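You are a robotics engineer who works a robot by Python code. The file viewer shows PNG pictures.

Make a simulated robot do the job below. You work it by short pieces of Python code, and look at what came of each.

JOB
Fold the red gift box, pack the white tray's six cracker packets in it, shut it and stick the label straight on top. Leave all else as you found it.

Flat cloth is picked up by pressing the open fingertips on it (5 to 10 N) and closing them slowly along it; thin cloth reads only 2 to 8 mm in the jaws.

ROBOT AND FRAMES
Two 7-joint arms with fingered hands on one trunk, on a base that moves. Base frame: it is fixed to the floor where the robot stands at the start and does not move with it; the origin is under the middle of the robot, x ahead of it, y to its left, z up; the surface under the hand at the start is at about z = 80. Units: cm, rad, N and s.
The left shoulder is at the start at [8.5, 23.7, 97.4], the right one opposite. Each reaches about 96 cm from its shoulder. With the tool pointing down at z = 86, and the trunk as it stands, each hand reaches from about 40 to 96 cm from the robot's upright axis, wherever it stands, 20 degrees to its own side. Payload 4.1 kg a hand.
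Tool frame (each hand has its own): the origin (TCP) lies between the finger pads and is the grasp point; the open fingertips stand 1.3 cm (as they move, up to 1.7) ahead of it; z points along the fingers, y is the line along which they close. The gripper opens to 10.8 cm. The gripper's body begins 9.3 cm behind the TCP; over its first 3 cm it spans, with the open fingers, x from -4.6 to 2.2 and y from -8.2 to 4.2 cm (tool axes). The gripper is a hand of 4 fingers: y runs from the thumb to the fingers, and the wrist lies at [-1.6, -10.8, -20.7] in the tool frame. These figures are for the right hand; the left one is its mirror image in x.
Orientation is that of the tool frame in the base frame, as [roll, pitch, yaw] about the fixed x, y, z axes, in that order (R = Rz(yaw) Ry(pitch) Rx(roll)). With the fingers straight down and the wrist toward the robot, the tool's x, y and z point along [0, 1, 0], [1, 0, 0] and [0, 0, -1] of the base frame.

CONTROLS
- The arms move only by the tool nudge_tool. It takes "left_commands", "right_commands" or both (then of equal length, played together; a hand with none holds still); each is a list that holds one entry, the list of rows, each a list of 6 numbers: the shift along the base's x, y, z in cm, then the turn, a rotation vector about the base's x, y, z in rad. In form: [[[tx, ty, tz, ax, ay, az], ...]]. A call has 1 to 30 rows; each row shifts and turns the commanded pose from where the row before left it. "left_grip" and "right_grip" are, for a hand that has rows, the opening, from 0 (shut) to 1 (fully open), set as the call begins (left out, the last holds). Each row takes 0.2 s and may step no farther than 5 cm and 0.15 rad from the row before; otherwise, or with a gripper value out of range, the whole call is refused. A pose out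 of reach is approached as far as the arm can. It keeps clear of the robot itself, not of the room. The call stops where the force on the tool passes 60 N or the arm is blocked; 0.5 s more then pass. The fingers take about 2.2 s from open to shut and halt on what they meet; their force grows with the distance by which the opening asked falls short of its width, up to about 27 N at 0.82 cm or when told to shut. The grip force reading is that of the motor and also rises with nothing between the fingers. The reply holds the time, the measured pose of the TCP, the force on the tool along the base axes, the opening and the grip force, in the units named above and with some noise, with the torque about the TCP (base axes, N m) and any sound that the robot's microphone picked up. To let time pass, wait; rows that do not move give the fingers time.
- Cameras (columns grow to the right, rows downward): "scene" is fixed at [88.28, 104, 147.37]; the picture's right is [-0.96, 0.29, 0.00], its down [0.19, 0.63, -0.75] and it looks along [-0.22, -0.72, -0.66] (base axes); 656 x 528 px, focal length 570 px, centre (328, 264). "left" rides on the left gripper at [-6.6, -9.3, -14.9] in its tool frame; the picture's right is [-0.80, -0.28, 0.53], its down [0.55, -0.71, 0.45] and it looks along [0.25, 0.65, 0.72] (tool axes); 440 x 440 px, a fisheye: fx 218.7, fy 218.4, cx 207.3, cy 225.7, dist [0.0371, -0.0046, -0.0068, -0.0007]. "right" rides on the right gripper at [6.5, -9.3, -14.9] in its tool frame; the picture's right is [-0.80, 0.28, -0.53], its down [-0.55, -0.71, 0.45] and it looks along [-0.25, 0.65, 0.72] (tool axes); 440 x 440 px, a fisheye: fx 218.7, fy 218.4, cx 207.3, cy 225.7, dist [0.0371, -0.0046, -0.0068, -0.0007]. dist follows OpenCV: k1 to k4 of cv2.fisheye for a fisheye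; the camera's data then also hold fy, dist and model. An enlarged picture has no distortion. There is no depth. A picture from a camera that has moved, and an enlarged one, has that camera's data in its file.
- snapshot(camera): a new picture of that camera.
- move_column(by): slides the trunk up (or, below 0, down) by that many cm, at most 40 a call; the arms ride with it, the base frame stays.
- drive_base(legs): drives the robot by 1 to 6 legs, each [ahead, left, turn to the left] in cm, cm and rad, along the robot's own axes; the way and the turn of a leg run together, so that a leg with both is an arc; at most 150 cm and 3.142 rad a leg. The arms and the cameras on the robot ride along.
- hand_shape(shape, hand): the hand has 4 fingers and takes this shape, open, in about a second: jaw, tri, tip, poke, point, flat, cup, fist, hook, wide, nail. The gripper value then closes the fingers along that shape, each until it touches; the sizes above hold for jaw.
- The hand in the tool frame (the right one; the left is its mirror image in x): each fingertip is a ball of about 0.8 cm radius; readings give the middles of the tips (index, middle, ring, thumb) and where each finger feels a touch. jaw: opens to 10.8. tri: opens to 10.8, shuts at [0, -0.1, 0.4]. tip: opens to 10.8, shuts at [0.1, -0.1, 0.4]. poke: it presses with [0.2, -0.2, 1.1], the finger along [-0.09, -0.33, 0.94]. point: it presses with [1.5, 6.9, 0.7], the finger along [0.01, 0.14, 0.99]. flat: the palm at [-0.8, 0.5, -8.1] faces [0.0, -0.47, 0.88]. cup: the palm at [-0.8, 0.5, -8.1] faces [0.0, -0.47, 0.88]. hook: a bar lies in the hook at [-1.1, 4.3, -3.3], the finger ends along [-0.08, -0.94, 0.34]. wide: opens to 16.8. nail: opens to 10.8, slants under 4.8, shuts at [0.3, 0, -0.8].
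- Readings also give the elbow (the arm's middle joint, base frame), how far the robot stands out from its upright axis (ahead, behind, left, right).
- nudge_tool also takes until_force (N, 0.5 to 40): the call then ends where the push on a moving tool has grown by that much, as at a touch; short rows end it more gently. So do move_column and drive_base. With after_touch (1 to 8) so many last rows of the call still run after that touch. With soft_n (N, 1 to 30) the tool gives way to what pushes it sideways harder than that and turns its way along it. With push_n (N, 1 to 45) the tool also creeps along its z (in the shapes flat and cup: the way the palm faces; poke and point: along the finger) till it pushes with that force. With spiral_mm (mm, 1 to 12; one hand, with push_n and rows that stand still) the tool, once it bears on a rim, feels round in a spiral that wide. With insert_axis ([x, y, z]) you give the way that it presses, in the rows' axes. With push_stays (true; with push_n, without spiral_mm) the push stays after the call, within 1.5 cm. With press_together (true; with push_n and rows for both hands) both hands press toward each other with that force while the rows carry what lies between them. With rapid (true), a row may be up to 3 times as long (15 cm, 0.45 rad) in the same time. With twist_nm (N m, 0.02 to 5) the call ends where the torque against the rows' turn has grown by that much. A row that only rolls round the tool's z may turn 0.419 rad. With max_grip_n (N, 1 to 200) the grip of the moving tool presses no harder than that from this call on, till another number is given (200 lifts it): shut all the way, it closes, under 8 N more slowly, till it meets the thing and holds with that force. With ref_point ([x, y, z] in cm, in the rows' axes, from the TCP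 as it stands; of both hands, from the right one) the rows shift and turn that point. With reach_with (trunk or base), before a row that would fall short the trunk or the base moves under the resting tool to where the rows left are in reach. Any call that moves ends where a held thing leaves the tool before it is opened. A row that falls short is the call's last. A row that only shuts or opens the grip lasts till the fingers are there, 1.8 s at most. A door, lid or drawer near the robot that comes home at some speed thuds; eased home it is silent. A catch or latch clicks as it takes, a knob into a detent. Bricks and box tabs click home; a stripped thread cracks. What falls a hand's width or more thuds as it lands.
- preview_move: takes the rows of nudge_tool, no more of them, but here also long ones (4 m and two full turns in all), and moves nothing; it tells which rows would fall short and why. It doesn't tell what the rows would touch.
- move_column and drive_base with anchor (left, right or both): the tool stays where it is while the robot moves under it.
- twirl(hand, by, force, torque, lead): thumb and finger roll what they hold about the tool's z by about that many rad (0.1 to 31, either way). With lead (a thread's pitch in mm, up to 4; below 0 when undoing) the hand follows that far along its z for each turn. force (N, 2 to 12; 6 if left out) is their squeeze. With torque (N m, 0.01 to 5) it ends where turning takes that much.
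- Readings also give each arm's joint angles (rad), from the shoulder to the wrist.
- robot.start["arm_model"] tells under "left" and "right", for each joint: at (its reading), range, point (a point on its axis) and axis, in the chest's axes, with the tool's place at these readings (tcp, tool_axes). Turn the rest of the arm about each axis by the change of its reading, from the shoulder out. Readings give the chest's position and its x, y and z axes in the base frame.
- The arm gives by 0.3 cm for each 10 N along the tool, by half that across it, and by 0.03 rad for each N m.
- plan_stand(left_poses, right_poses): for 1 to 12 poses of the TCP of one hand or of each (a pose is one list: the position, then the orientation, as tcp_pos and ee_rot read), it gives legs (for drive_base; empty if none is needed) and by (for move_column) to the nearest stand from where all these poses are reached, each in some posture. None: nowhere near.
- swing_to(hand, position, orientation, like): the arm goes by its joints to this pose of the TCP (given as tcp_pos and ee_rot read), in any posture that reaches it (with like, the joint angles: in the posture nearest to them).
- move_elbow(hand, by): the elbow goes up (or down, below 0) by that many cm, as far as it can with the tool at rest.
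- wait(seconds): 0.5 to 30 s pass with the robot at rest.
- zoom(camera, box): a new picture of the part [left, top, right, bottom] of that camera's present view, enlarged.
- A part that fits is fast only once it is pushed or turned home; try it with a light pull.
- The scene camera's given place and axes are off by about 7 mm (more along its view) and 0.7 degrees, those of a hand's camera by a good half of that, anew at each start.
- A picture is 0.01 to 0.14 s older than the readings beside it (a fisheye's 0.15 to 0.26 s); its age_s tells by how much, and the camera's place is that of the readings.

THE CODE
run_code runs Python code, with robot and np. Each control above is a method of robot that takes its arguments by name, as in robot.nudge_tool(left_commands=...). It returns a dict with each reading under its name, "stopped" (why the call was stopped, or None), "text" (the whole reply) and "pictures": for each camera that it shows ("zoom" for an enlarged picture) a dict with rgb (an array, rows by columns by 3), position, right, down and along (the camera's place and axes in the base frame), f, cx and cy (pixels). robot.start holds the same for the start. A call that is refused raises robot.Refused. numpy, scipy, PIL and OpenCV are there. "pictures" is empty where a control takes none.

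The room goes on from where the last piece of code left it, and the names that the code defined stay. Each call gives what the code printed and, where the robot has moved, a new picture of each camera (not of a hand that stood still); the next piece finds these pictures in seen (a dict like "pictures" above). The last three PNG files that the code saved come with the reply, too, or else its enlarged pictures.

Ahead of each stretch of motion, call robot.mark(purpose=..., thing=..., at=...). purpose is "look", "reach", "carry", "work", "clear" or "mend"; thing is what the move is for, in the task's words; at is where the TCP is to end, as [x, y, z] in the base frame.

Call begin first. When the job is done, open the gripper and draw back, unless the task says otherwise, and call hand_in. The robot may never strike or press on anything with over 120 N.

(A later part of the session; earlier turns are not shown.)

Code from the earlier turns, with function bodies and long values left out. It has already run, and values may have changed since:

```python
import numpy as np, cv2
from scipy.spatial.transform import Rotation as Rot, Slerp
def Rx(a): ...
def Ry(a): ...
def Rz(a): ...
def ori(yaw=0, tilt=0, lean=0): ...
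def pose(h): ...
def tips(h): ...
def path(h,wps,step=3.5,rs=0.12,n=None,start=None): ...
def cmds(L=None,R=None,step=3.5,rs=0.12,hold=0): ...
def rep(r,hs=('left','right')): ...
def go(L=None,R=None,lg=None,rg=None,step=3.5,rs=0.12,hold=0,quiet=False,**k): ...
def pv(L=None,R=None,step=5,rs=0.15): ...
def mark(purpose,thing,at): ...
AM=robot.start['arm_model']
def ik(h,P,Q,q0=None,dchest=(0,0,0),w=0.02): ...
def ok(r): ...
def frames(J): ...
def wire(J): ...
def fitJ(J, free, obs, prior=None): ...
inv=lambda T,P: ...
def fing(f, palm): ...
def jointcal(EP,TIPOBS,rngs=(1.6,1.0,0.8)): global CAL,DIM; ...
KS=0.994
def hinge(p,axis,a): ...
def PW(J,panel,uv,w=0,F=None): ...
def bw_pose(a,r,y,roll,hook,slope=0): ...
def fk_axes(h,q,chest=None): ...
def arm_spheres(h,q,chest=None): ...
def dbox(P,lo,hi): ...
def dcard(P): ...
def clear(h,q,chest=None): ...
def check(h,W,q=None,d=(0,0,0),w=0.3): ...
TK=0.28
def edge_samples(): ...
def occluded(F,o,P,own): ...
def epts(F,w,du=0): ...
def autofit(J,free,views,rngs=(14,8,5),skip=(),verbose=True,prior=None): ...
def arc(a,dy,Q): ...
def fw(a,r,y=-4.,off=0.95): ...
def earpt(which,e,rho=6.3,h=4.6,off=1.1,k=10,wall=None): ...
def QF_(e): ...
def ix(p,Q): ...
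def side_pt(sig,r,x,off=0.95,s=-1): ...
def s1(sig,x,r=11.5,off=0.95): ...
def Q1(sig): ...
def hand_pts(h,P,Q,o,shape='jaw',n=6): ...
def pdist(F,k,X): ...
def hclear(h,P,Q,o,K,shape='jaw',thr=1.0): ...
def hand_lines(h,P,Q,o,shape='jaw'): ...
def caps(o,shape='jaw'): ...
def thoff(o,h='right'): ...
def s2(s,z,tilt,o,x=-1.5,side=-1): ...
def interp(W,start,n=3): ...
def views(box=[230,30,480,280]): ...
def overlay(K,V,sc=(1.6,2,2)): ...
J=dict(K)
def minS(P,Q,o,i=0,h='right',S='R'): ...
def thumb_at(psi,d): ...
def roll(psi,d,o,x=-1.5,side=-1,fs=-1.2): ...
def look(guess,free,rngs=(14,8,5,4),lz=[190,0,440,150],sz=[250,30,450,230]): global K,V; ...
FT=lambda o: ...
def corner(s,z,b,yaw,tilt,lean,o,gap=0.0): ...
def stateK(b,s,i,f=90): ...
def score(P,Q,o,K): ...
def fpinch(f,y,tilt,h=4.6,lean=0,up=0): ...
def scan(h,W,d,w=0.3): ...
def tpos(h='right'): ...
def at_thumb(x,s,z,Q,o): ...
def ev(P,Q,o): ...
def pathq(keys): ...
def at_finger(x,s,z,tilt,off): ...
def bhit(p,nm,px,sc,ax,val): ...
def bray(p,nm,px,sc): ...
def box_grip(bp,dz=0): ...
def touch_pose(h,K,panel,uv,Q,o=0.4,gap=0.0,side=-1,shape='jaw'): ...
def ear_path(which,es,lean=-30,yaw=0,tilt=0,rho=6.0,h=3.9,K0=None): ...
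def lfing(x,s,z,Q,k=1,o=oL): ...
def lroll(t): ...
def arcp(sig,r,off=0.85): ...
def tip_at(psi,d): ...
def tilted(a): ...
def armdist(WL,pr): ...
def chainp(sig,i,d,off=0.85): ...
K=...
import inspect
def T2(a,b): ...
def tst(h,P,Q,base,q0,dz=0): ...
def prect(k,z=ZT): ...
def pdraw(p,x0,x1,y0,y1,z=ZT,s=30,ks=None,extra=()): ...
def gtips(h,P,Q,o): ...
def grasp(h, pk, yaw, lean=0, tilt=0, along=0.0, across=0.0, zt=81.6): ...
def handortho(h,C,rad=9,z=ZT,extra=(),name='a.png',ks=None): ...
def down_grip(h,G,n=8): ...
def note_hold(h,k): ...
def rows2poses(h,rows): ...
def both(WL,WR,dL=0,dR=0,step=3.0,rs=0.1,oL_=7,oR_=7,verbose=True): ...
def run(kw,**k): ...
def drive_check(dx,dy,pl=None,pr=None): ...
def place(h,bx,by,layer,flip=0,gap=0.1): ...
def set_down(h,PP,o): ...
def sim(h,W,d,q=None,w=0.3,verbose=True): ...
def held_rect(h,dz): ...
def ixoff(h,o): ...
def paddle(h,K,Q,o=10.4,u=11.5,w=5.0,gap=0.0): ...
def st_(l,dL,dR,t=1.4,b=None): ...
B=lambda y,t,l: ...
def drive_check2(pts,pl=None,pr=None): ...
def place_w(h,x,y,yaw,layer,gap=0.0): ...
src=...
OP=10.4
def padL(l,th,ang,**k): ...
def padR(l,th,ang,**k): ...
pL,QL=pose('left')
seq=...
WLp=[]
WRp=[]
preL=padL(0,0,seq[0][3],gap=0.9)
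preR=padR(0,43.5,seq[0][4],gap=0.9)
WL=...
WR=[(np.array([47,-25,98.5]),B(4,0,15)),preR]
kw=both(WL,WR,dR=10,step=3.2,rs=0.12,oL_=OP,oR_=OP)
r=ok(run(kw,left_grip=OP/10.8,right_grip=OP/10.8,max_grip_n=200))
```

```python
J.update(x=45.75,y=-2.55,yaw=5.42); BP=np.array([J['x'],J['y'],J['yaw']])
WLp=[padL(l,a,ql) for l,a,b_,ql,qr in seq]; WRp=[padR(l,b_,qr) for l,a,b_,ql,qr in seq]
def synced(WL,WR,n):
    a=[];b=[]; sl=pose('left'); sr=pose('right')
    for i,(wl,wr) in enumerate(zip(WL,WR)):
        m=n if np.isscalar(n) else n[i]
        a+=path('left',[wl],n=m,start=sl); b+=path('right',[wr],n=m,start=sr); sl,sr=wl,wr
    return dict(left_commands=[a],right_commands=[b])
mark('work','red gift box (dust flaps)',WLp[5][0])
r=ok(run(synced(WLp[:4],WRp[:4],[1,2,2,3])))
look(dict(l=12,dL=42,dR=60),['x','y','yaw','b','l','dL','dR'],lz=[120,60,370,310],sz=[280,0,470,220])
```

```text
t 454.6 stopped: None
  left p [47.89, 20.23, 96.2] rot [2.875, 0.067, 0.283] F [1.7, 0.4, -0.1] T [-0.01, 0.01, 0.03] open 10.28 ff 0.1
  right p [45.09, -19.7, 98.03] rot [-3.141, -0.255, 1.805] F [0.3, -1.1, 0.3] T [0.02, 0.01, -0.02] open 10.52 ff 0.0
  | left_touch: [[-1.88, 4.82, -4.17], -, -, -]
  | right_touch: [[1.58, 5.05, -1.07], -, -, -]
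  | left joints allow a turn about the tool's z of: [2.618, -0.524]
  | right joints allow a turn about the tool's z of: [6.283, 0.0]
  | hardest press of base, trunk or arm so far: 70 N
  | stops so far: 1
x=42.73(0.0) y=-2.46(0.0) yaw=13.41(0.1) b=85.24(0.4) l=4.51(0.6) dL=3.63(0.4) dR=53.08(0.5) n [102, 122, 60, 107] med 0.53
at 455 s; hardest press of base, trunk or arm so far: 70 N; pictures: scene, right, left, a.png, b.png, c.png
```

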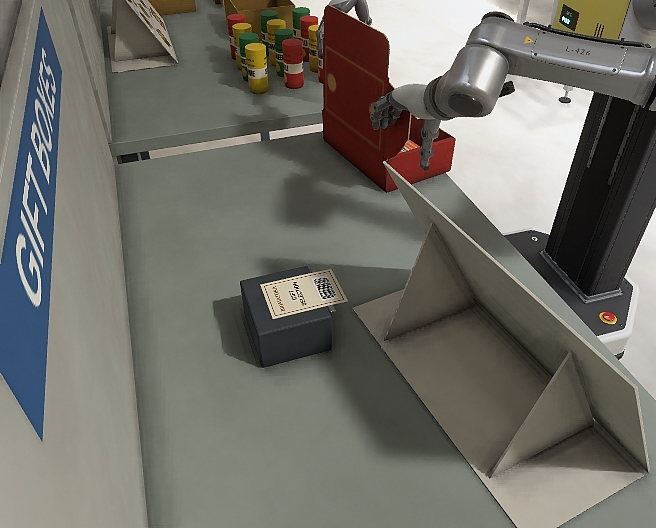

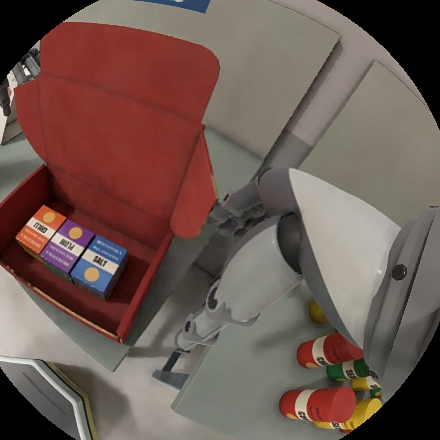

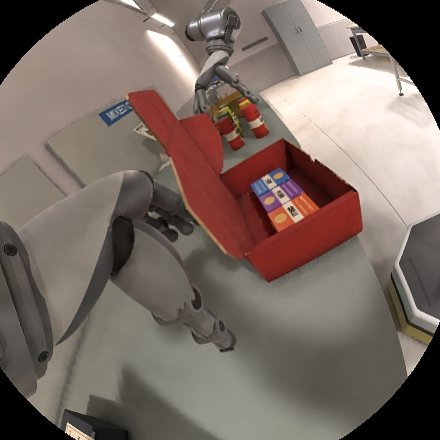

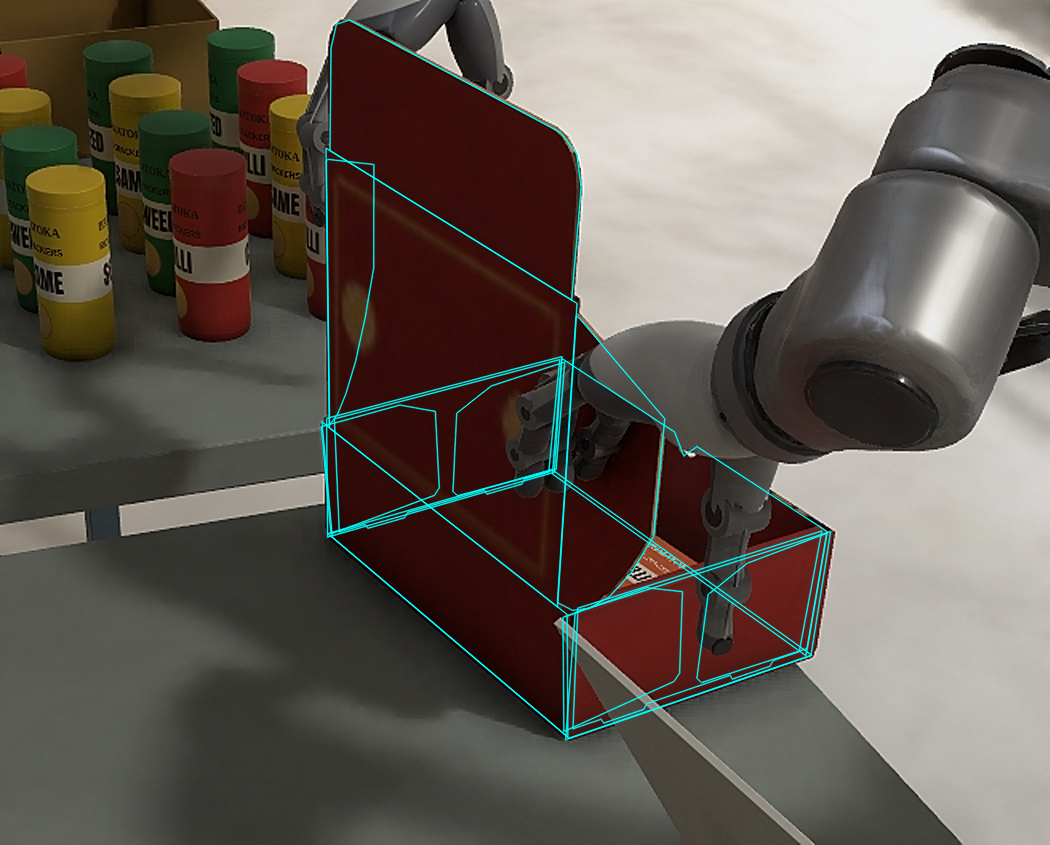

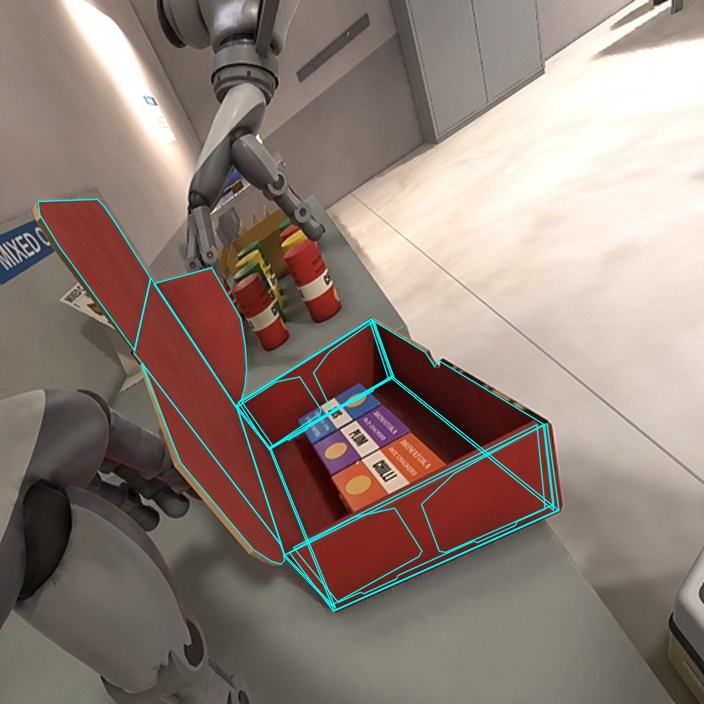

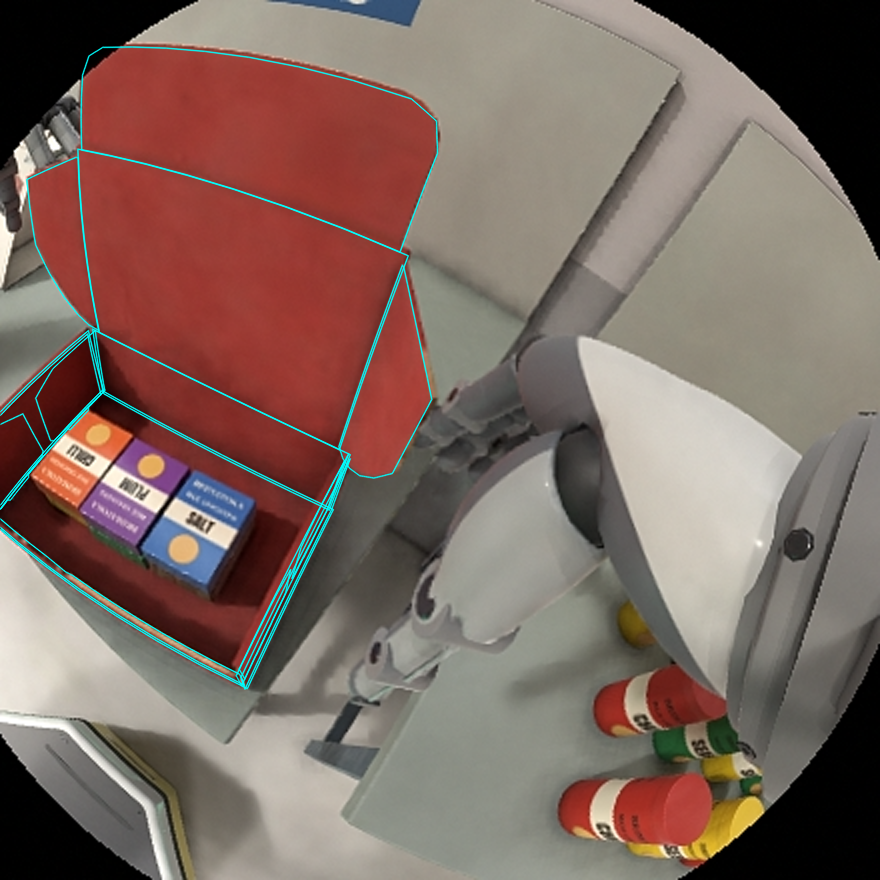

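```python
J.update(K); BP=np.array([J['x'],J['y'],J['yaw']])
def S_(**k):
    K2=dict(J); K2.update(k); return K2
def lidQ(K,y,t,l):
    return Rz(K['yaw'])@Ry(-(K['b']+K['l']-90))@ori(y,t,l)
def lidP(K,u,y,w): return PW(K,'l',[[16.35+u,y,w]])[0]
def thumb_on(h,K,panel,d,s,Q,o,gap=0.0):
    if panel=='t': P=PW(K,'t',[[32.85+d,s,-TK-0.82-gap]])[0]
    else: P=PW(K,panel,[[16.35+s,(12.05+d)*(1 if panel=='dL' else -1),-TK-0.82-gap]])[0]
    return (P-Q@thoff(o,h),Q)
K0=S_(l=2,dL=1,dR=46)
print(frames(K0)['l'][:3,:3].round(2)); print(lidQ(K0,0,0,0).round(2))
for lean in (-55,-65,-75):
  for u,y in ((13.4,10.3),(13.9,10.7)):
    Q=lidQ(K0,0,0,lean); P=lidP(K0,u,y,-0.14); print(lean,u,y,P.round(1),hclear('left',P,Q,3.0,K0,thr=1.5),hclear('left',P,Q,0.3,S_(l=2,dL=1,t=100),thr=1.0))
Q=lidQ(K0,0,0,-62); P=lidP(K0,13.7,10.6,-0.14)
pL,QL=pose('left'); S2=Slerp([0,1],Rot.from_matrix([QL,Q]))
WL=[(pL+[1.5,1.5,1.5],S2(0.15).as_matrix()),(lidP(K0,14.5,19,-1.5),S2(0.6).as_matrix()),(lidP(K0,14.8,14,-0.14),Q),(P,Q)]
for Pw,Qw in interp(WL,pose('left'),2): print(Pw.round(1),hclear('left',Pw,Qw,6,K0,thr=1.0))
check('left',WL); pv(L=WL)
```

```text
[[ 0.05 -0.23 -0.97]
 [ 0.01  0.97 -0.23]
 [ 1.    0.    0.05]]
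[[-0.23  0.97 -0.05]
 [ 0.97  0.23 -0.01]
 [ 0.   -0.05 -1.  ]]
-55 13.4 10.3 [ 49.8   9.7 101.2] {'l': ('ix3', 1.4), 'dL': ('ri3', 1.4)} {'l': ('ix3', 0.0), 't': ('th1', 0.4), 'dL': ('ri3', 0.1)}
-55 13.9 10.7 [ 49.7  10.1 101.7] {'l': ('ix3', 1.4), 'dL': ('ri3', 1.4)} {'l': ('ix3', 0.0), 't': ('th1', 0.3), 'dL': ('ri3', 0.0)}
-65 13.4 10.3 [ 49.8   9.7 101.2] {'l': ('mi3', 1.4), 'dL': ('pa2', 0.8)} {'l': ('mi3', 0.0), 't': ('th1', 0.8), 'dL': ('ri3', 0.3)}
-65 13.9 10.7 [ 49.7  10.1 101.7] {'l': ('mi3', 1.4), 'dL': ('ri3', 1.4)} {'l': ('mi3', 0.0), 't': ('th2', 0.7), 'dL': ('ri3', 0.1)}
-75 13.4 10.3 [ 49.8   9.7 101.2] {'l': ('mi3', 1.4), 'dL': ('pa2', 0.5)} {'l': ('mi3', 0.0), 'dL': ('pa2', 0.5)}
-75 13.9 10.7 [ 49.7  10.1 101.7] {'l': ('mi3', 1.4), 'dL': ('pa2', 0.9)} {'l': ('mi3', 0.0), 't': ('th2', 1.0), 'dL': ('ri3', 0.3)}
[48.6 21.  97. ] {'dL': ('ix3', 0.6)}
[49.4 21.7 97.7] {}
[ 49.3  20.1 100. ] {}
[ 49.1  18.5 102.3] {}
[ 49.1  15.9 102.4] {}
[ 49.   13.3 102.6] {}
[ 49.4  11.7 102.1] {}
[ 49.7  10.  101.5] {}
[49.39 21.73 97.7 ] err 0.0 [ 1.05  1.29 -0.93  1.74  2.24 -0.83 -0.58] elb [ 15.  53. 116.] wr [ 46.  39. 113.] {'tubes': 69.0, 'table': 23.5, 'card': 9.5}
[ 49.14  18.48 102.26] err 0.0 [ 1.39  1.45 -1.45  1.98  2.33 -0.23  0.12] elb [ 13.  54. 124.] wr [ 40.  37. 113.] {'tubes': 70.1, 'table': 25.0, 'card': 14.2}
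[ 48.99  13.33 102.62] err 0.0 [ 2.04  1.23 -2.28  2.16  2.81  0.43  0.5 ] elb [ 17.  46. 136.] wr [ 34.  29. 111.] {'tubes': 66.3, 'table': 22.7, 'card': 17.9}
[ 49.72  10.03 101.53] err 0.0 [ 2.05  1.1  -2.3   2.15  2.81  0.52  0.57] elb [ 20.  42. 137.] wr [ 35.  26. 110.] {'tubes': 62.9, 'table': 21.6, 'card': 20.1}
every row is in reach
left fingertips at the last pose, as now bent (base frame): [[55.7, 10.6, 101.8], [55.4, 11.4, 100.2], [55.1, 12.5, 98.8], [43.8, 8.7, 101.1]]
at 455 s; hardest press of base, trunk or arm so far: 70 N; pictures: scene
```

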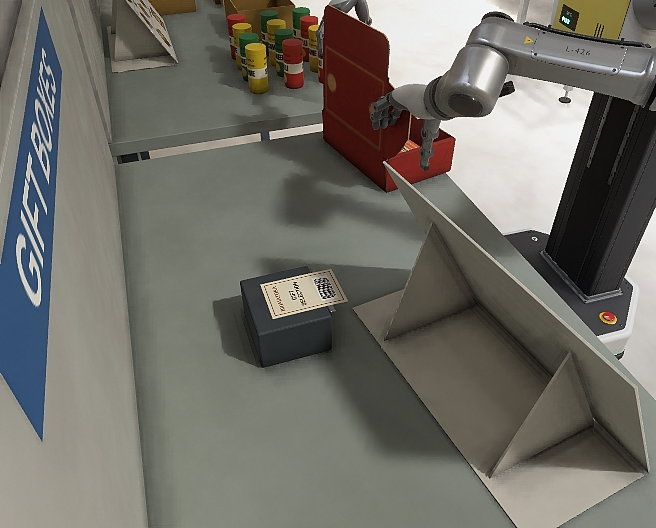

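```python
def lid_plan(K0):
    P={}
    QL_=lidQ(K0,0,0,-62); QR_=lidQ(K0,0,0,62)
    P['Lpinch']=(lidP(K0,13.7,10.6,-0.14),QL_)
    P['tuck']=[thumb_on('right',{**K0,'t':t},'t',5.3,-1.5,lidQ(K0,0,ti,0),5.2) for t,ti in ((0,-8),(25,-6),(50,-3),(75,0),(100,0),(120,0),(138,0))]
    P['Rpinch']=(lidP(K0,12.4,-1.3,0.25),lidQ(K0,0,0,0))
    P['fL']=[thumb_on('left',{**K0,'dL':t},'dL',5.4,10.8,QL_,5.2) for t in (0,25,50,75,100,120,138)]
    P['Lsq']=(lidP(K0,10.9,7.8,0.5),QL_)
    P['fR']=[thumb_on('right',{**K0,'dR':t},'dR',5.4,10.8,QR_,5.2) for t in (45,70,95,118,138)]
    P['Rsq']=(lidP(K0,10.9,-7.8,0.5),QR_)
    K1={**K0,'l':K0['l']+35}
    P['Llow']=(lidP(K1,10.9,7.8,0.5),lidQ(K1,0,0,-62)); P['Rlow']=(lidP(K1,10.9,-7.8,0.5),lidQ(K1,0,0,62))
    return P
PP=lid_plan(K0)
for t,p in zip((0,25,50,75,100,120,138),PP['tuck']): print('tuck',t,p[0].round(1),hclear('right',*p,5.2,{**K0,'t':t}))
print(hclear('right',*PP['Rpinch'],0.8,{**K0,'t':175}))
for t,p in zip((0,25,50,75,100,120,138),PP['fL']): print('fL',t,p[0].round(1),hclear('left',*p,5.2,{**K0,'t':175,'dL':t}))
for t,p in zip((45,70,95,118,138),PP['fR']): print('fR',t,p[0].round(1),hclear('right',*p,5.2,{**K0,'t':175,'dR':t}))
LW=interp([PP['Lpinch']]+PP['fL']+[PP['Lsq'],PP['Llow']],PP['Lpinch'],2)
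for q0 in ([2.05,1.1,-2.3,2.15,2.81,0.52,0.57],[0.5,0.7,-0.3,2.2,0.2,-0.6,1.5],[0.9,1.0,-0.8,2.2,0.3,-0.3,2.0]):
    q=sim('left',LW[:1],(0,0,0),np.array(q0),w=0.02); q=sim('left',LW,(0,0,0),q)
RW=interp(PP['tuck']+[PP['Rpinch']],pose('right'),2); q=sim('right',RW,(0,0,0))
RW2=interp(PP['fR']+[PP['Rsq'],PP['Rlow']],PP['fR'][0],2)
for q0 in ([2.05,1.1,-2.3,2.15,-2.81,-0.52,-0.57],[0.5,0.7,-0.3,2.2,-0.2,0.6,-1.5],[0.9,1.0,-0.8,2.2,-0.3,0.3,-2.0]):
    q=sim('right',RW2[:1],(0,0,0),np.array(q0),w=0.02); print(clear('right',q)); q=sim('right',RW2,(0,0,0),q); print(clear('right',q))
print(AM['left']['range'])
```

```text
tuck 0 [ 57.1  -0.3 109.4] {'t': ('th2', -0.1)}
tuck 25 [ 54.9  -0.8 109.5] {'t': ('th2', 0.0)}
tuck 50 [ 52.8  -1.3 108.7] {'t': ('th2', 0.0)}
tuck 75 [ 51.4  -1.6 107.2] {'t': ('th2', 0.0)}
tuck 100 [ 50.8  -1.8 104.9] {'l': ('ix3', 0.6), 't': ('th2', 0.0)}
tuck 120 [ 51.   -1.7 103.1] {'l': ('ri3', 0.9), 't': ('th2', 0.0)}
tuck 138 [ 51.7  -1.6 101.6] {'t': ('th2', 0.0)}
{'l': ('ri3', -0.1), 't': ('ri3', 0.2)}
fL 0 [52.2 17.9 98.9] {'dL': ('th2', -0.3)}
fL 25 [50.  17.3 99. ] {'dL': ('th2', 0.0)}
fL 50 [48.2 15.8 99.1] {'dL': ('th2', 0.0)}
fL 75 [47.2 13.6 99.2] {'dL': ('th2', 0.0)}
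fL 100 [47.3 11.2 99.2] {'l': ('ix3', 0.5), 't': ('ix3', 0.8), 'dL': ('th2', 0.0)}
fL 120 [48.   9.5 99.2] {'l': ('ri3', 0.8), 'dL': ('th2', 0.0)}
fL 138 [49.2  8.3 99.2] {'dL': ('th2', 0.0)}
fR 45 [ 56.3 -16.5  99.1] {'dR': ('th2', 0.0)}
fR 70 [ 54.3 -15.1  99.2] {'dR': ('th2', 0.0)}
fR 95 [ 53.1 -13.1  99.2] {'l': ('ix3', 0.5), 't': ('ix3', 0.9), 'dR': ('th2', 0.0)}
fR 118 [ 52.8 -11.   99.2] {'l': ('ri3', 0.7), 'dR': ('th2', 0.0)}
fR 138 [53.3 -9.1 99.2] {'dR': ('th2', 0.0)}
left -err,card,table,jl [-0.   20.1  21.6   0.05] q [ 2.05  1.1  -2.3   2.15  2.81  0.52  0.57] elb [ 20.  42. 137.]
left -err,card,table,jl [-0.   11.4  12.    0.05] q [ 1.76  0.9  -2.29  2.37  2.51  1.41  0.11] elb [ 27.  38. 128.]
left -err,card,table,jl [-0.   20.1  12.7   0.31] q [ 0.52  0.8  -0.44  2.2   0.7  -0.98  1.71] elb [13. 46. 93.]
left -err,card,table,jl [-0.   11.4  10.2   0.25] q [ 0.17  0.51 -0.52  2.24 -0.04 -0.56  1.4 ] elb [ 2. 39. 82.]
left -err,card,table,jl [-0.   20.1  19.    0.33] q [ 0.76  1.15 -0.91  2.18  0.49 -0.63  2.2 ] elb [ 14.  53. 106.]
left -err,card,table,jl [-0.01 11.4   6.8   0.28] q [ 0.29  0.76 -0.73  2.16 -0.46 -0.5   2.03] elb [ 5. 46. 88.]
right -err,card,table,jl [-0.01 40.3  26.7   0.4 ] q [ 2.08  0.64 -2.05  1.47 -1.42  0.7  -2.13] elb [ 27. -30. 137.]
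right -err,card,table,jl [-0.   62.4  19.2   0.18] q [ 1.73  1.01 -2.05  1.34 -2.69 -0.6  -0.52] elb [ 25. -46. 128.]
{'tubes': 11.3, 'table': 19.2, 'card': 62.4}
right -err,card,table,jl [-0.01 53.8  11.3   0.18] q [ 0.96  1.11 -1.13  1.75 -2.61 -0.26 -1.48] elb [ 18. -55. 109.]
{'tubes': 8.6, 'table': 11.3, 'card': 55.8}
right -err,card,table,jl [-0.   62.4  13.9   0.06] q [ 0.85  0.86 -0.69  1.24 -1.04  0.86 -2.94] elb [ 20. -50. 102.]
{'tubes': 4.1, 'table': 13.9, 'card': 62.4}
right -err,card,table,jl [-3.38 53.8   5.9   0.05] q [ 0.46  0.72 -0.43  1.77 -1.57  0.46 -2.95] elb [ 11. -49.  90.]
{'tubes': 4.6, 'table': 7.2, 'card': 55.3}
right -err,card,table,jl [-0.   62.4  14.3   0.05] q [ 0.86  0.88 -0.72  1.24 -1.01  0.84 -2.95] elb [ 20. -50. 103.]
{'tubes': 4.3, 'table': 14.3, 'card': 62.4}
right -err,card,table,jl [-3.38 53.8   6.    0.05] q [ 0.46  0.72 -0.43  1.77 -1.57  0.46 -2.95] elb [ 11. -49.  90.]
{'tubes': 4.6, 'table': 7.2, 'card': 55.3}
[[-1.15192, 2.96706], [-0.40143, 2.56563], [-2.56563, 2.56563], [0.03491, 2.51327], [-2.86234, 2.86234], [-2.00713, 2.00713], [-3.00197, 3.00197]]
at 455 s; hardest press of base, trunk or arm so far: 70 N; pictures: none, as the robot has not moved
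```

```python
def lid_plan(K0,lL=-40,lR=28,yt=-3.0):
    P={}
    QL_=lidQ(K0,0,0,lL); QR_=lidQ(K0,0,0,lR)
    P['Lpinch']=(lidP(K0,13.4,11.5,-0.14),QL_)
    P['tuck']=[thumb_on('right',{**K0,'t':t},'t',5.3,yt,lidQ(K0,0,ti,6),5.6) for t,ti in ((0,-8),(25,-6),(50,-3),(75,0),(100,0),(120,0),(138,0))]
    P['Rpinch']=(lidP(K0,12.4,yt+0.2,0.2),lidQ(K0,0,0,6))
    P['fL']=[thumb_on('left',{**K0,'dL':t},'dL',5.4,11.3,QL_,5.6) for t in (0,25,50,75,100,120,138)]
    P['Lsq']=(lidP(K0,11.5,7.7,0.5),QL_)
    P['fR']=[thumb_on('right',{**K0,'dR':t},'dR',5.4,11.3,QR_,5.6) for t in (45,70,95,118,138)]
    P['Rsq']=(lidP(K0,11.5,-7.7,0.5),QR_)
    K1={**K0,'l':K0['l']+32,'x':49,'yaw':5}
    P['Llow']=(lidP(K1,11.5,7.7,0.5),lidQ(K1,0,0,lL)); P['Rlow']=(lidP(K1,11.5,-7.7,0.5),lidQ(K1,0,0,lR))
    return P
def pair(pl,pr,ol,or_,ql=None,qr=None):
    ql,el,_=ik('left',*pl,q0=ql,w=0.3); qr,er,_=ik('right',*pr,q0=qr,w=0.3)
    XL,rl=arm_spheres('left',ql); X2,r2,_=hand_pts('left',*pl,ol); XL=np.r_[XL,X2]; rl=np.r_[rl,r2]
    XR,rr=arm_spheres('right',qr); X2,r2,_=hand_pts('right',*pr,or_); XR=np.r_[XR,X2]; rr=np.r_[rr,r2]
    return round(float((np.linalg.norm(XL[:,None]-XR[None],axis=2)-rl[:,None]-rr[None]).min()),1)
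PP=lid_plan(K0)
print(hclear('left',*PP['Lpinch'],3,K0,thr=1.5),[hclear('left',*PP['Lpinch'],0.3,{**K0,'t':t}).get('t') for t in (0,30,60,90,110)])
for t,p in zip((0,25,50,75,100,120,138),PP['fL']): print('fL',t,p[0].round(1),hclear('left',*p,5.6,{**K0,'t':175,'dL':t}))
for t,p in zip((45,70,95,118,138),PP['fR']): print('fR',t,p[0].round(1),hclear('right',*p,5.6,{**K0,'t':175,'dR':t}))
pL,QL=pose('left'); Q=PP['Lpinch'][1]; S2=Slerp([0,1],Rot.from_matrix([QL,Q]))
WL=[(pL+[1.5,1.5,1.5],S2(0.15).as_matrix()),(lidP(K0,16.5,19,-1.5),S2(0.6).as_matrix()),(lidP(K0,16.5,14.2,-0.14),Q),PP['Lpinch']]
print([hclear('left',Pw,Qw,6,K0,thr=1.0) for Pw,Qw in interp(WL,pose('left'),2)])
q1=sim('left',interp(WL,pose('left'),3),(0,0,0)); q2=sim('left',interp(PP['fL']+[PP['Lsq']],WL[-1],2),(0,0,0),q1); q3=sim('left',interp([PP['Llow']],PP['Lsq'],5),(0,0,0),q2)
r1=sim('right',interp(PP['tuck']+[PP['Rpinch']],pose('right'),2),(0,0,0)); r2=sim('right',interp(PP['fR']+[PP['Rsq']],PP['Rpinch'],3),(0,0,0),r1); r3=sim('right',interp([PP['Rlow']],PP['Rsq'],5),(0,0,0),r2); print(clear('right',r3))
print(pair(PP['Lpinch'],PP['tuck'][3],1,5,q1,r1),pair(PP['Lsq'],PP['Rpinch'],1,1,q2,r1),pair(PP['Lsq'],PP['Rsq'],1,1,q2,r2))
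```

```text
{'l': ('ix3', 1.4), 'dL': ('mi3', 1.4)} [None, None, None, ('th1', 0.8), ('th2', 0.5)]
fL 0 [52.5 17.8 99.5] {'dL': ('th1', -0.5)}
fL 25 [50.3 17.1 99.6] {'dL': ('th2', 0.0)}
fL 50 [48.5 15.6 99.7] {'dL': ('th2', 0.0)}
fL 75 [47.5 13.4 99.8] {'dL': ('th2', 0.0)}
fL 100 [47.5 11.1 99.8] {'l': ('ix3', 0.9), 'dL': ('th2', 0.0)}
fL 120 [48.3  9.3 99.8] {'dL': ('th2', 0.0)}
fL 138 [49.4  8.1 99.8] {'dL': ('th2', 0.0)}
fR 45 [ 56.4 -16.1  99.7] {'dR': ('th2', 0.0)}
fR 70 [ 54.5 -14.7  99.8] {'dR': ('th2', 0.0)}
fR 95 [ 53.2 -12.7  99.8] {'l': ('ix3', 0.9), 'dR': ('th2', 0.0)}
fR 118 [ 53.  -10.6  99.8] {'dR': ('th2', 0.0)}
fR 138 [53.5 -8.7 99.8] {'dR': ('th2', 0.0)}
[{'dL': ('ix3', 0.6)}, {}, {}, {}, {}, {}, {}, {}]
left -err,card,table,jl [-0.01 10.4  22.9   0.27] q [ 1.04  1.18 -1.04  2.22  0.78 -0.96  1.96] elb [ 18.  51. 113.]
left -err,card,table,jl [-0.   14.1  22.7   0.23] q [ 1.04  1.07 -1.07  2.2   0.69 -1.03  2.01] elb [ 20.  49. 111.]
left -err,card,table,jl [-0.   22.   12.2   0.31] q [ 0.76  0.94 -1.04  2.1  -0.11 -0.78  1.94] elb [ 17.  48. 101.]
right -err,card,table,jl [-0.01 42.6  26.5   0.38] q [ 2.03  0.72 -2.02  1.49 -1.39  0.64 -2.18] elb [ 27. -34. 136.]
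right -err,card,table,jl [-0.01 48.4  24.1   0.17] q [ 1.71  0.98 -1.82  1.52 -1.14  0.46 -2.51] elb [ 26. -45. 128.]
right -err,card,table,jl [-0.02 51.4  20.6   0.09] q [ 1.28  1.08 -1.26  1.99 -2.77  0.69 -1.37] elb [ 22. -52. 117.]
{'tubes': 18.8, 'table': 20.6, 'card': 53.6}
10.6 5.6 11.6
at 455 s; hardest press of base, trunk or arm so far: 70 N; pictures: none, as the robot has not moved
```

```python
preT=thumb_on('right',{**K0,'t':0},'t',5.3,-3.0,lidQ(K0,0,-8,6),5.6,gap=1.2)
pR,QR=pose('right')
WR=[(pR+[3,-3,3],QR),(lidP(K0,20,-18,-2),lidQ(K0,0,-4,10)),(lidP(K0,21.8,-14,-7.5),preT[1]),preT]
kw=both(WL,WR,dR=0,step=2.6,rs=0.1,oL_=6,oR_=6); print(robot.preview_move(**kw)['text'][:100])
print([hclear('right',P,Q,10 if i<2 else 7 if i<4 else 5.6,K0,thr=1.2) for i,(P,Q) in enumerate(rows2poses('right',kw['right_commands'][0]))])
print([hclear('left',P,Q,10 if i<2 else 7 if i<4 else 4.5,K0,thr=1.2) for i,(P,Q) in enumerate(rows2poses('left',kw['left_commands'][0]))])
```

```text
18 rows; min armdist,cardL,cardR,tableL,tableR,tubes,-err [13.6 10.4 40.1 23.  25.3 23.3 -0. ] [17  0 14  0  0  0  8]
every row is in reach
left fingertips at the last pose, as now bent (base frame): [[55.5, 11.2, 101.
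[{'dR': ('ix3', 0.4)}, {}, {}, {}, {}, {}, {}, {}, {}, {}, {}, {}, {}, {}, {}, {}, {}, {}]
[{'dL': ('ix1', 0.5)}, {}, {}, {}, {}, {}, {}, {}, {}, {}, {}, {}, {}, {}, {}, {}, {}, {}]
at 455 s; hardest press of base, trunk or arm so far: 70 N; pictures: scene
```

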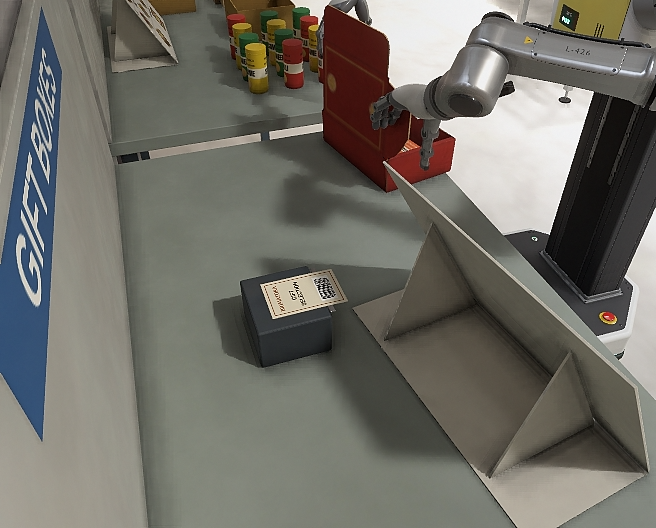

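```python
mark('reach','red gift box (lid and tuck flap)',PP['Lpinch'][0])
r=ok(run(kw,left_grip=5.0/10.8,right_grip=5.6/10.8))
print(r['left_joint angles'],r['left_elbow'],r['right_joint angles'],r['right_elbow'])
look(dict(l=1,dL=1,dR=46),['x','y','yaw','l','t','dL','dR'],lz=[150,60,420,330],sz=[290,0,480,220])
for h in ('left','right'): print(inv(frames(K)['l'],tips(h))-[16.35*KS,0,0])
```

```text
t 459.3 stopped: None
  left p [49.44, 10.8, 101.24] rot [-3.075, 0.698, 1.846] F [-0.5, -0.4, 0.2] T [0.02, 0.01, 0.0] open 4.87 ff 0.0
  right p [58.92, -1.43, 109.22] rot [-2.954, -0.105, 1.79] F [-0.6, -0.4, 0.3] T [-0.01, 0.0, 0.02] open 5.57 ff 0.1
  | left joints allow a turn about the tool's z of: [6.283, -1.571]
  | right joints allow a turn about the tool's z of: [1.222, -0.175]
  | hardest press of base, trunk or arm so far: 70 N
  | stops so far: 1
[1.162, 1.241, -1.204, 2.236, 0.761, -0.883, 2.047] [17.58, 51.42, 116.58] [2.0, 0.609, -1.915, 1.014, -0.99, 0.977, -2.665] [28.35, -29.65, 134.52]
x=42.66(0.0) y=-2.55(0.0) yaw=13.55(0.1) l=1.81(0.3) t=-1.32(1.0) dL=0.69(1.0) dR=45.21(0.7) n [72, 85, 49, 59] med 0.33
[[13.6  10.36 -3.29]
 [12.42 11.79 -3.47]
 [11.57 13.42 -3.48]
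 [12.85 11.47  3.16]]
[[20.85 -1.77 -9.51]
 [20.63 -3.61 -9.47]
 [20.83 -5.48 -9.7 ]
 [21.76 -3.   -2.49]]
at 459 s; hardest press of base, trunk or arm so far: 70 N; pictures: scene, right, left, a.png, b.png, c.png
```

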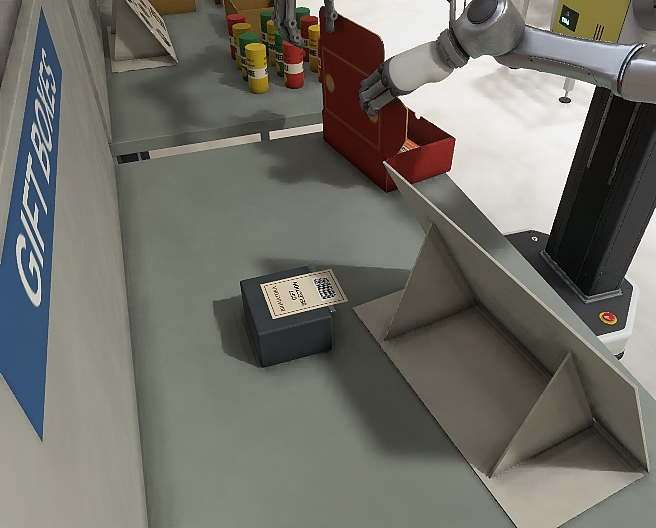

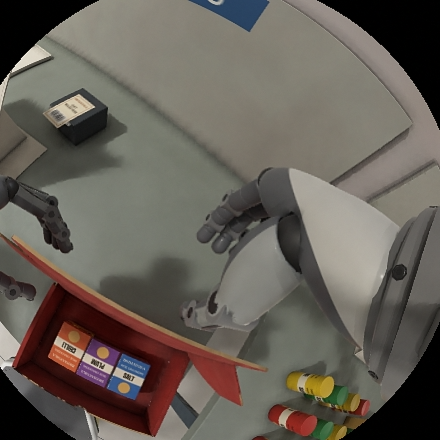

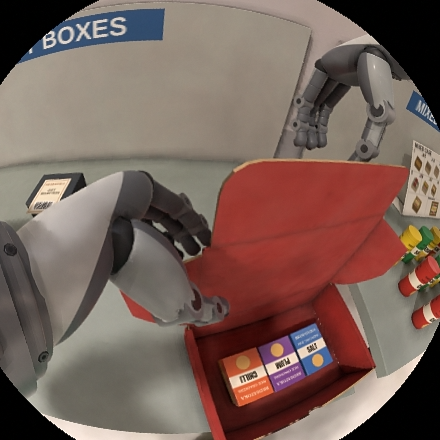

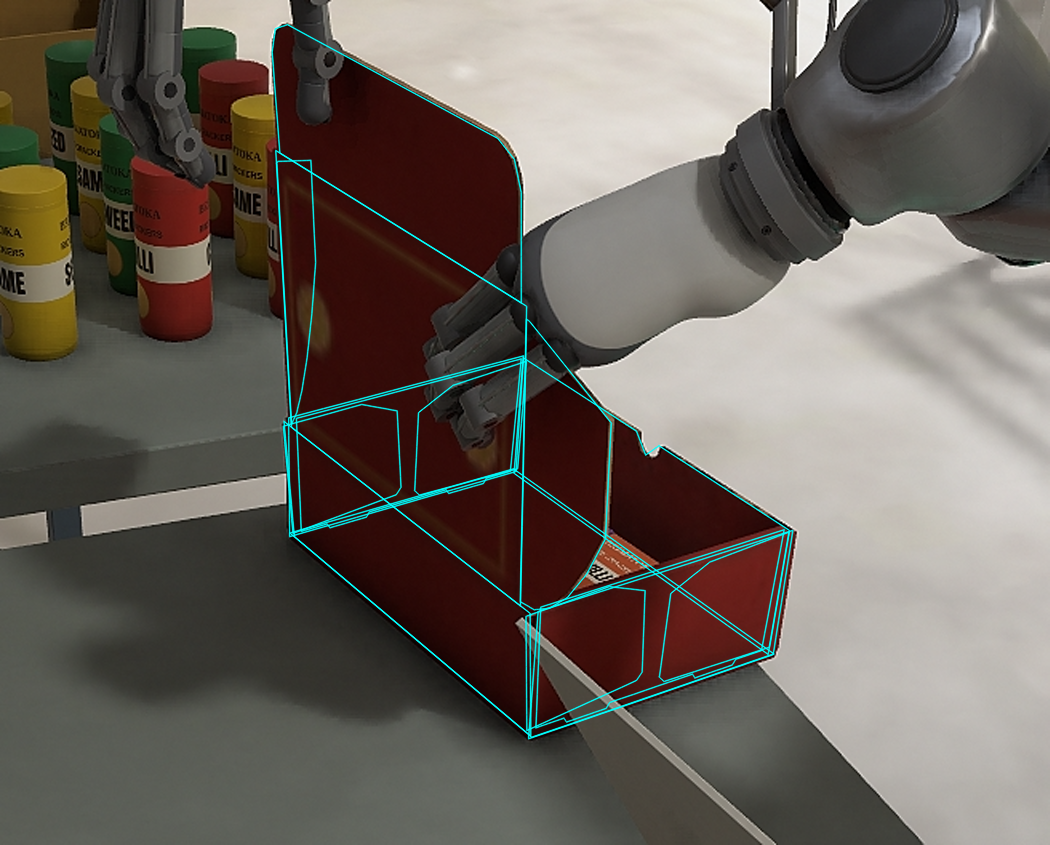

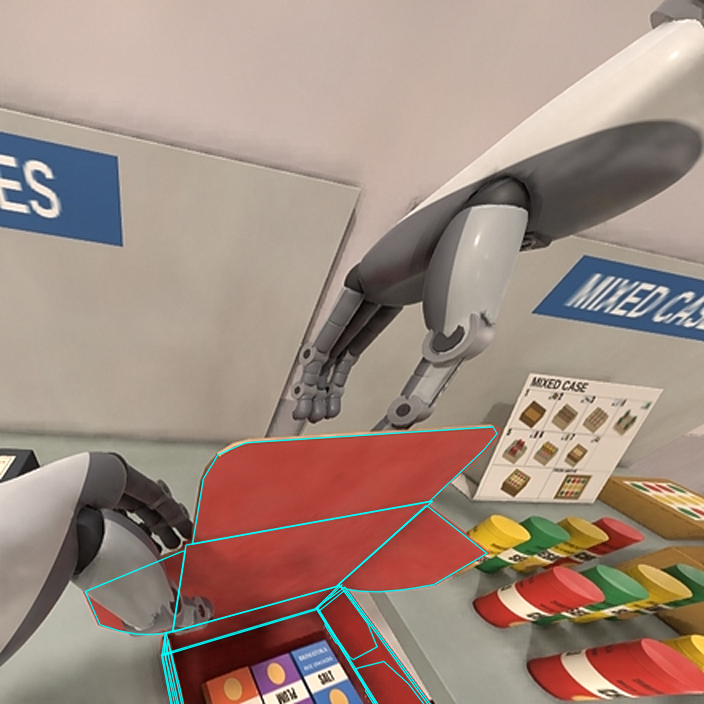

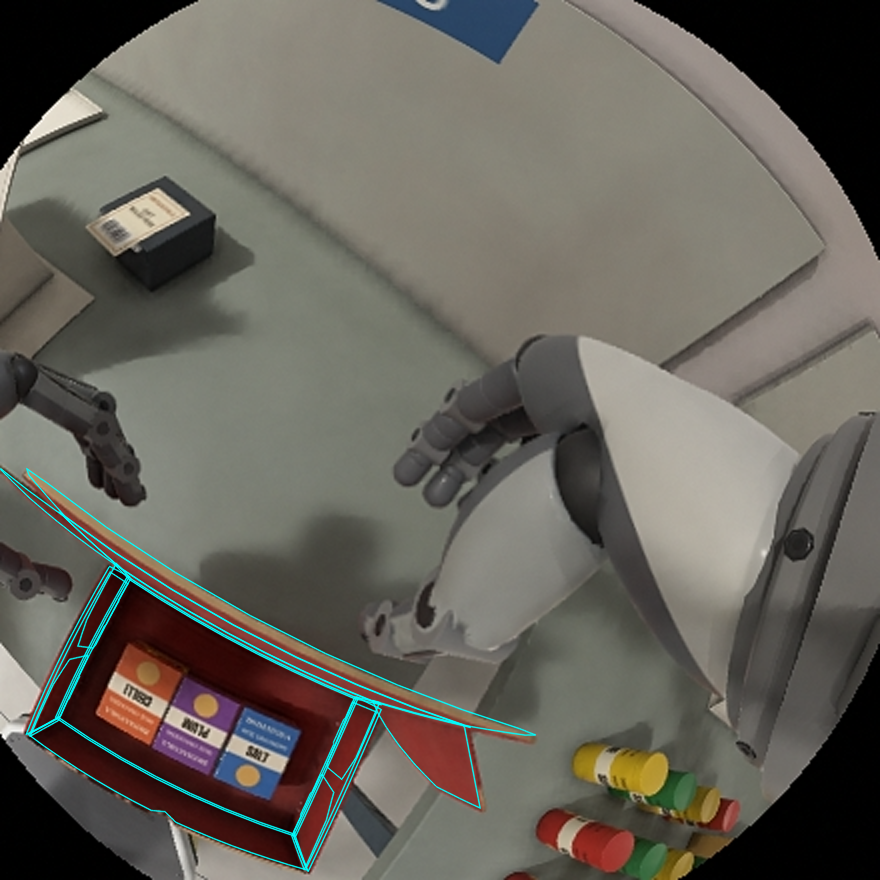

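```python
J.update({k:K[k] for k in ('x','y','yaw','dL','dR')}); J.update(l=1.5,t=0.5); BP=np.array([J['x'],J['y'],J['yaw']]); K0=dict(J)
YT=2.3; LR=13
def tuckp(t,ti=0,K0=None,d=5.3,gap=0,o=5.6):
    K0=K0 or J; return thumb_on('right',{**K0,'t':t},'t',d,YT,lidQ(K0,0,ti,LR),o,gap=gap)
for lean,u,y in ((-40,12.8,8.8),(-46,12.8,8.6),(-46,13.4,8.8)):
    LP=(lidP(K0,u,y,-0.14),lidQ(K0,0,0,lean))
    print(lean,u,y,hclear('left',*LP,0.3,K0,thr=1.2),[hclear('left',*LP,0.3,{**K0,'t':t},thr=1.5).get('t') for t in (30,45,60,75)],[pair(LP,tuckp(t,ti),0.3,5.6) for t,ti in ((0,-8),(30,-5),(60,-2))])
Lsq=(lidP(K0,11.5,7.7,0.5),lidQ(K0,0,0,-42)); Rp=(lidP(K0,12.4,YT+0.2,0.2),lidQ(K0,0,0,LR)); print(pair(Lsq,Rp,1,1),hclear('right',*Rp,0.8,{**K0,'t':175,'dL':165},thr=2))
sim('right',interp([tuckp(t,ti) for t,ti in ((0,-8),(30,-5),(60,-2),(100,0),(138,0))]+[Rp],pose('right'),3),(0,0,0));
```

```text
-40 12.8 8.8 {'l': ('ix3', 0.0), 'dL': ('ri3', 0.7)} [('th0', 0.8), ('th0', 0.1), ('th0', -0.6), ('th0', -0.7)] [7.0, 6.6, 6.0]
-46 12.8 8.6 {'l': ('mi3', 0.0), 'dL': ('ri3', 1.0)} [('th0', 1.1), ('th0', 0.5), ('th0', -0.1), ('th0', -0.4)] [7.2, 6.8, 6.1]
-46 13.4 8.8 {'l': ('mi3', 0.0), 'dL': ('ri3', 0.8)} [('th0', 0.9), ('th0', 0.3), ('th0', -0.2), ('th1', -0.5)] [7.1, 6.7, 5.8]
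1.6 {'l': ('ri3', -0.1), 't': ('th2', 0.3), 'dL': ('th2', 1.8)}
right -err,card,table,jl [-0.   38.8  26.2   0.36] q [ 2.05  0.66 -2.05  1.48 -1.28  0.53 -2.14] elb [ 27. -31. 136.]
at 459 s; hardest press of base, trunk or arm so far: 70 N; pictures: none, as the robot has not moved
```

```python
LP=(lidP(K0,12.5,8.8,-0.14),lidQ(K0,0,0,-46))
mark('reach','red gift box (lid and tuck flap)',LP[0])
r=ok(go(L=[LP],R=[tuckp(0,-8,gap=0.6)],lg=0.0,step=1.0,rs=0.04,hold=3))
mark('work','red gift box (tuck flap)',tuckp(50,-3)[0])
r=ok(go(R=[tuckp(0,-8),tuckp(17,-7),tuckp(34,-5),tuckp(50,-3)],step=0.8,rs=0.05)); rep(r,['left'])
look(dict(t=48),['x','y','yaw','l','t','dL','dR'],lz=[150,60,420,330],sz=[290,0,480,220])
```

```text
t 462.3 stopped: None
  left p [50.05, 8.22, 100.32] rot [-3.059, 0.799, 1.87] F [-0.8, 0.9, -0.4] T [-0.02, -0.01, -0.05] open 0.01 ff 27.0
  right p [57.1, 3.42, 109.39] rot [-2.942, -0.217, 1.762] F [0.4, -0.1, -0.1] T [-0.01, -0.03, -0.02] open 5.57 ff 0.0
  | left_mean force: [0.47, 0.38, 0.06]
  | left_touch: [[-0.91, -0.03, 0.36], [1.01, 0.01, 0.24], [2.82, -0.05, 0.12], [-0.09, -0.32, 0.28]]
  | right_mean force: [-0.01, 0.13, -0.02]
  | left joints allow a turn about the tool's z of: [6.283, -1.571]
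  | right joints allow a turn about the tool's z of: [1.222, -0.349]
  | hardest press of base, trunk or arm so far: 70 N
  | stops so far: 1
t 464.2 stopped: None
  right p [52.32, 2.25, 108.85] rot [-3.028, -0.235, 1.778] F [4.7, 1.7, 4.1] T [0.0, 0.16, -0.03] open 5.3 ff 0.0
  | left_touch: [[-0.85, -0.43, 0.49], [1.18, -0.05, 0.48], [2.91, 0.28, 0.08], [-0.22, -0.55, 0.23]]
  | right_touch: [-, -, -, [0.09, -4.18, 0.46]]
  | right joints allow a turn about the tool's z of: [1.92, -0.524]
  | hardest press of base, trunk or arm so far: 70 N
  | stops so far: 1
t 464.2 stopped: None
  left p [49.85, 8.14, 100.29] rot [-3.067, 0.795, 1.857] F [-5.7, -2.2, -0.3] T [0.08, -0.23, -0.27] open 0.01 ff 26.9
  | left_touch: [[-0.85, -0.43, 0.49], [1.18, -0.05, 0.48], [2.91, 0.28, 0.08], [-0.22, -0.55, 0.23]]
  | right_touch: [-, -, -, [0.09, -4.18, 0.46]]
  | right joints allow a turn about the tool's z of: [1.92, -0.524]
  | hardest press of base, trunk or arm so far: 70 N
  | stops so far: 1
x=43.92(0.0) y=-1.90(0.0) yaw=9.31(0.1) l=12.90(0.2) t=13.59(0.7) dL=3.06(0.7) dR=44.79(0.6) n [71, 47, 73, 42] med 0.39
at 464 s; hardest press of base, trunk or arm so far: 70 N; pictures: scene, right, left, a.png, b.png, c.png
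```

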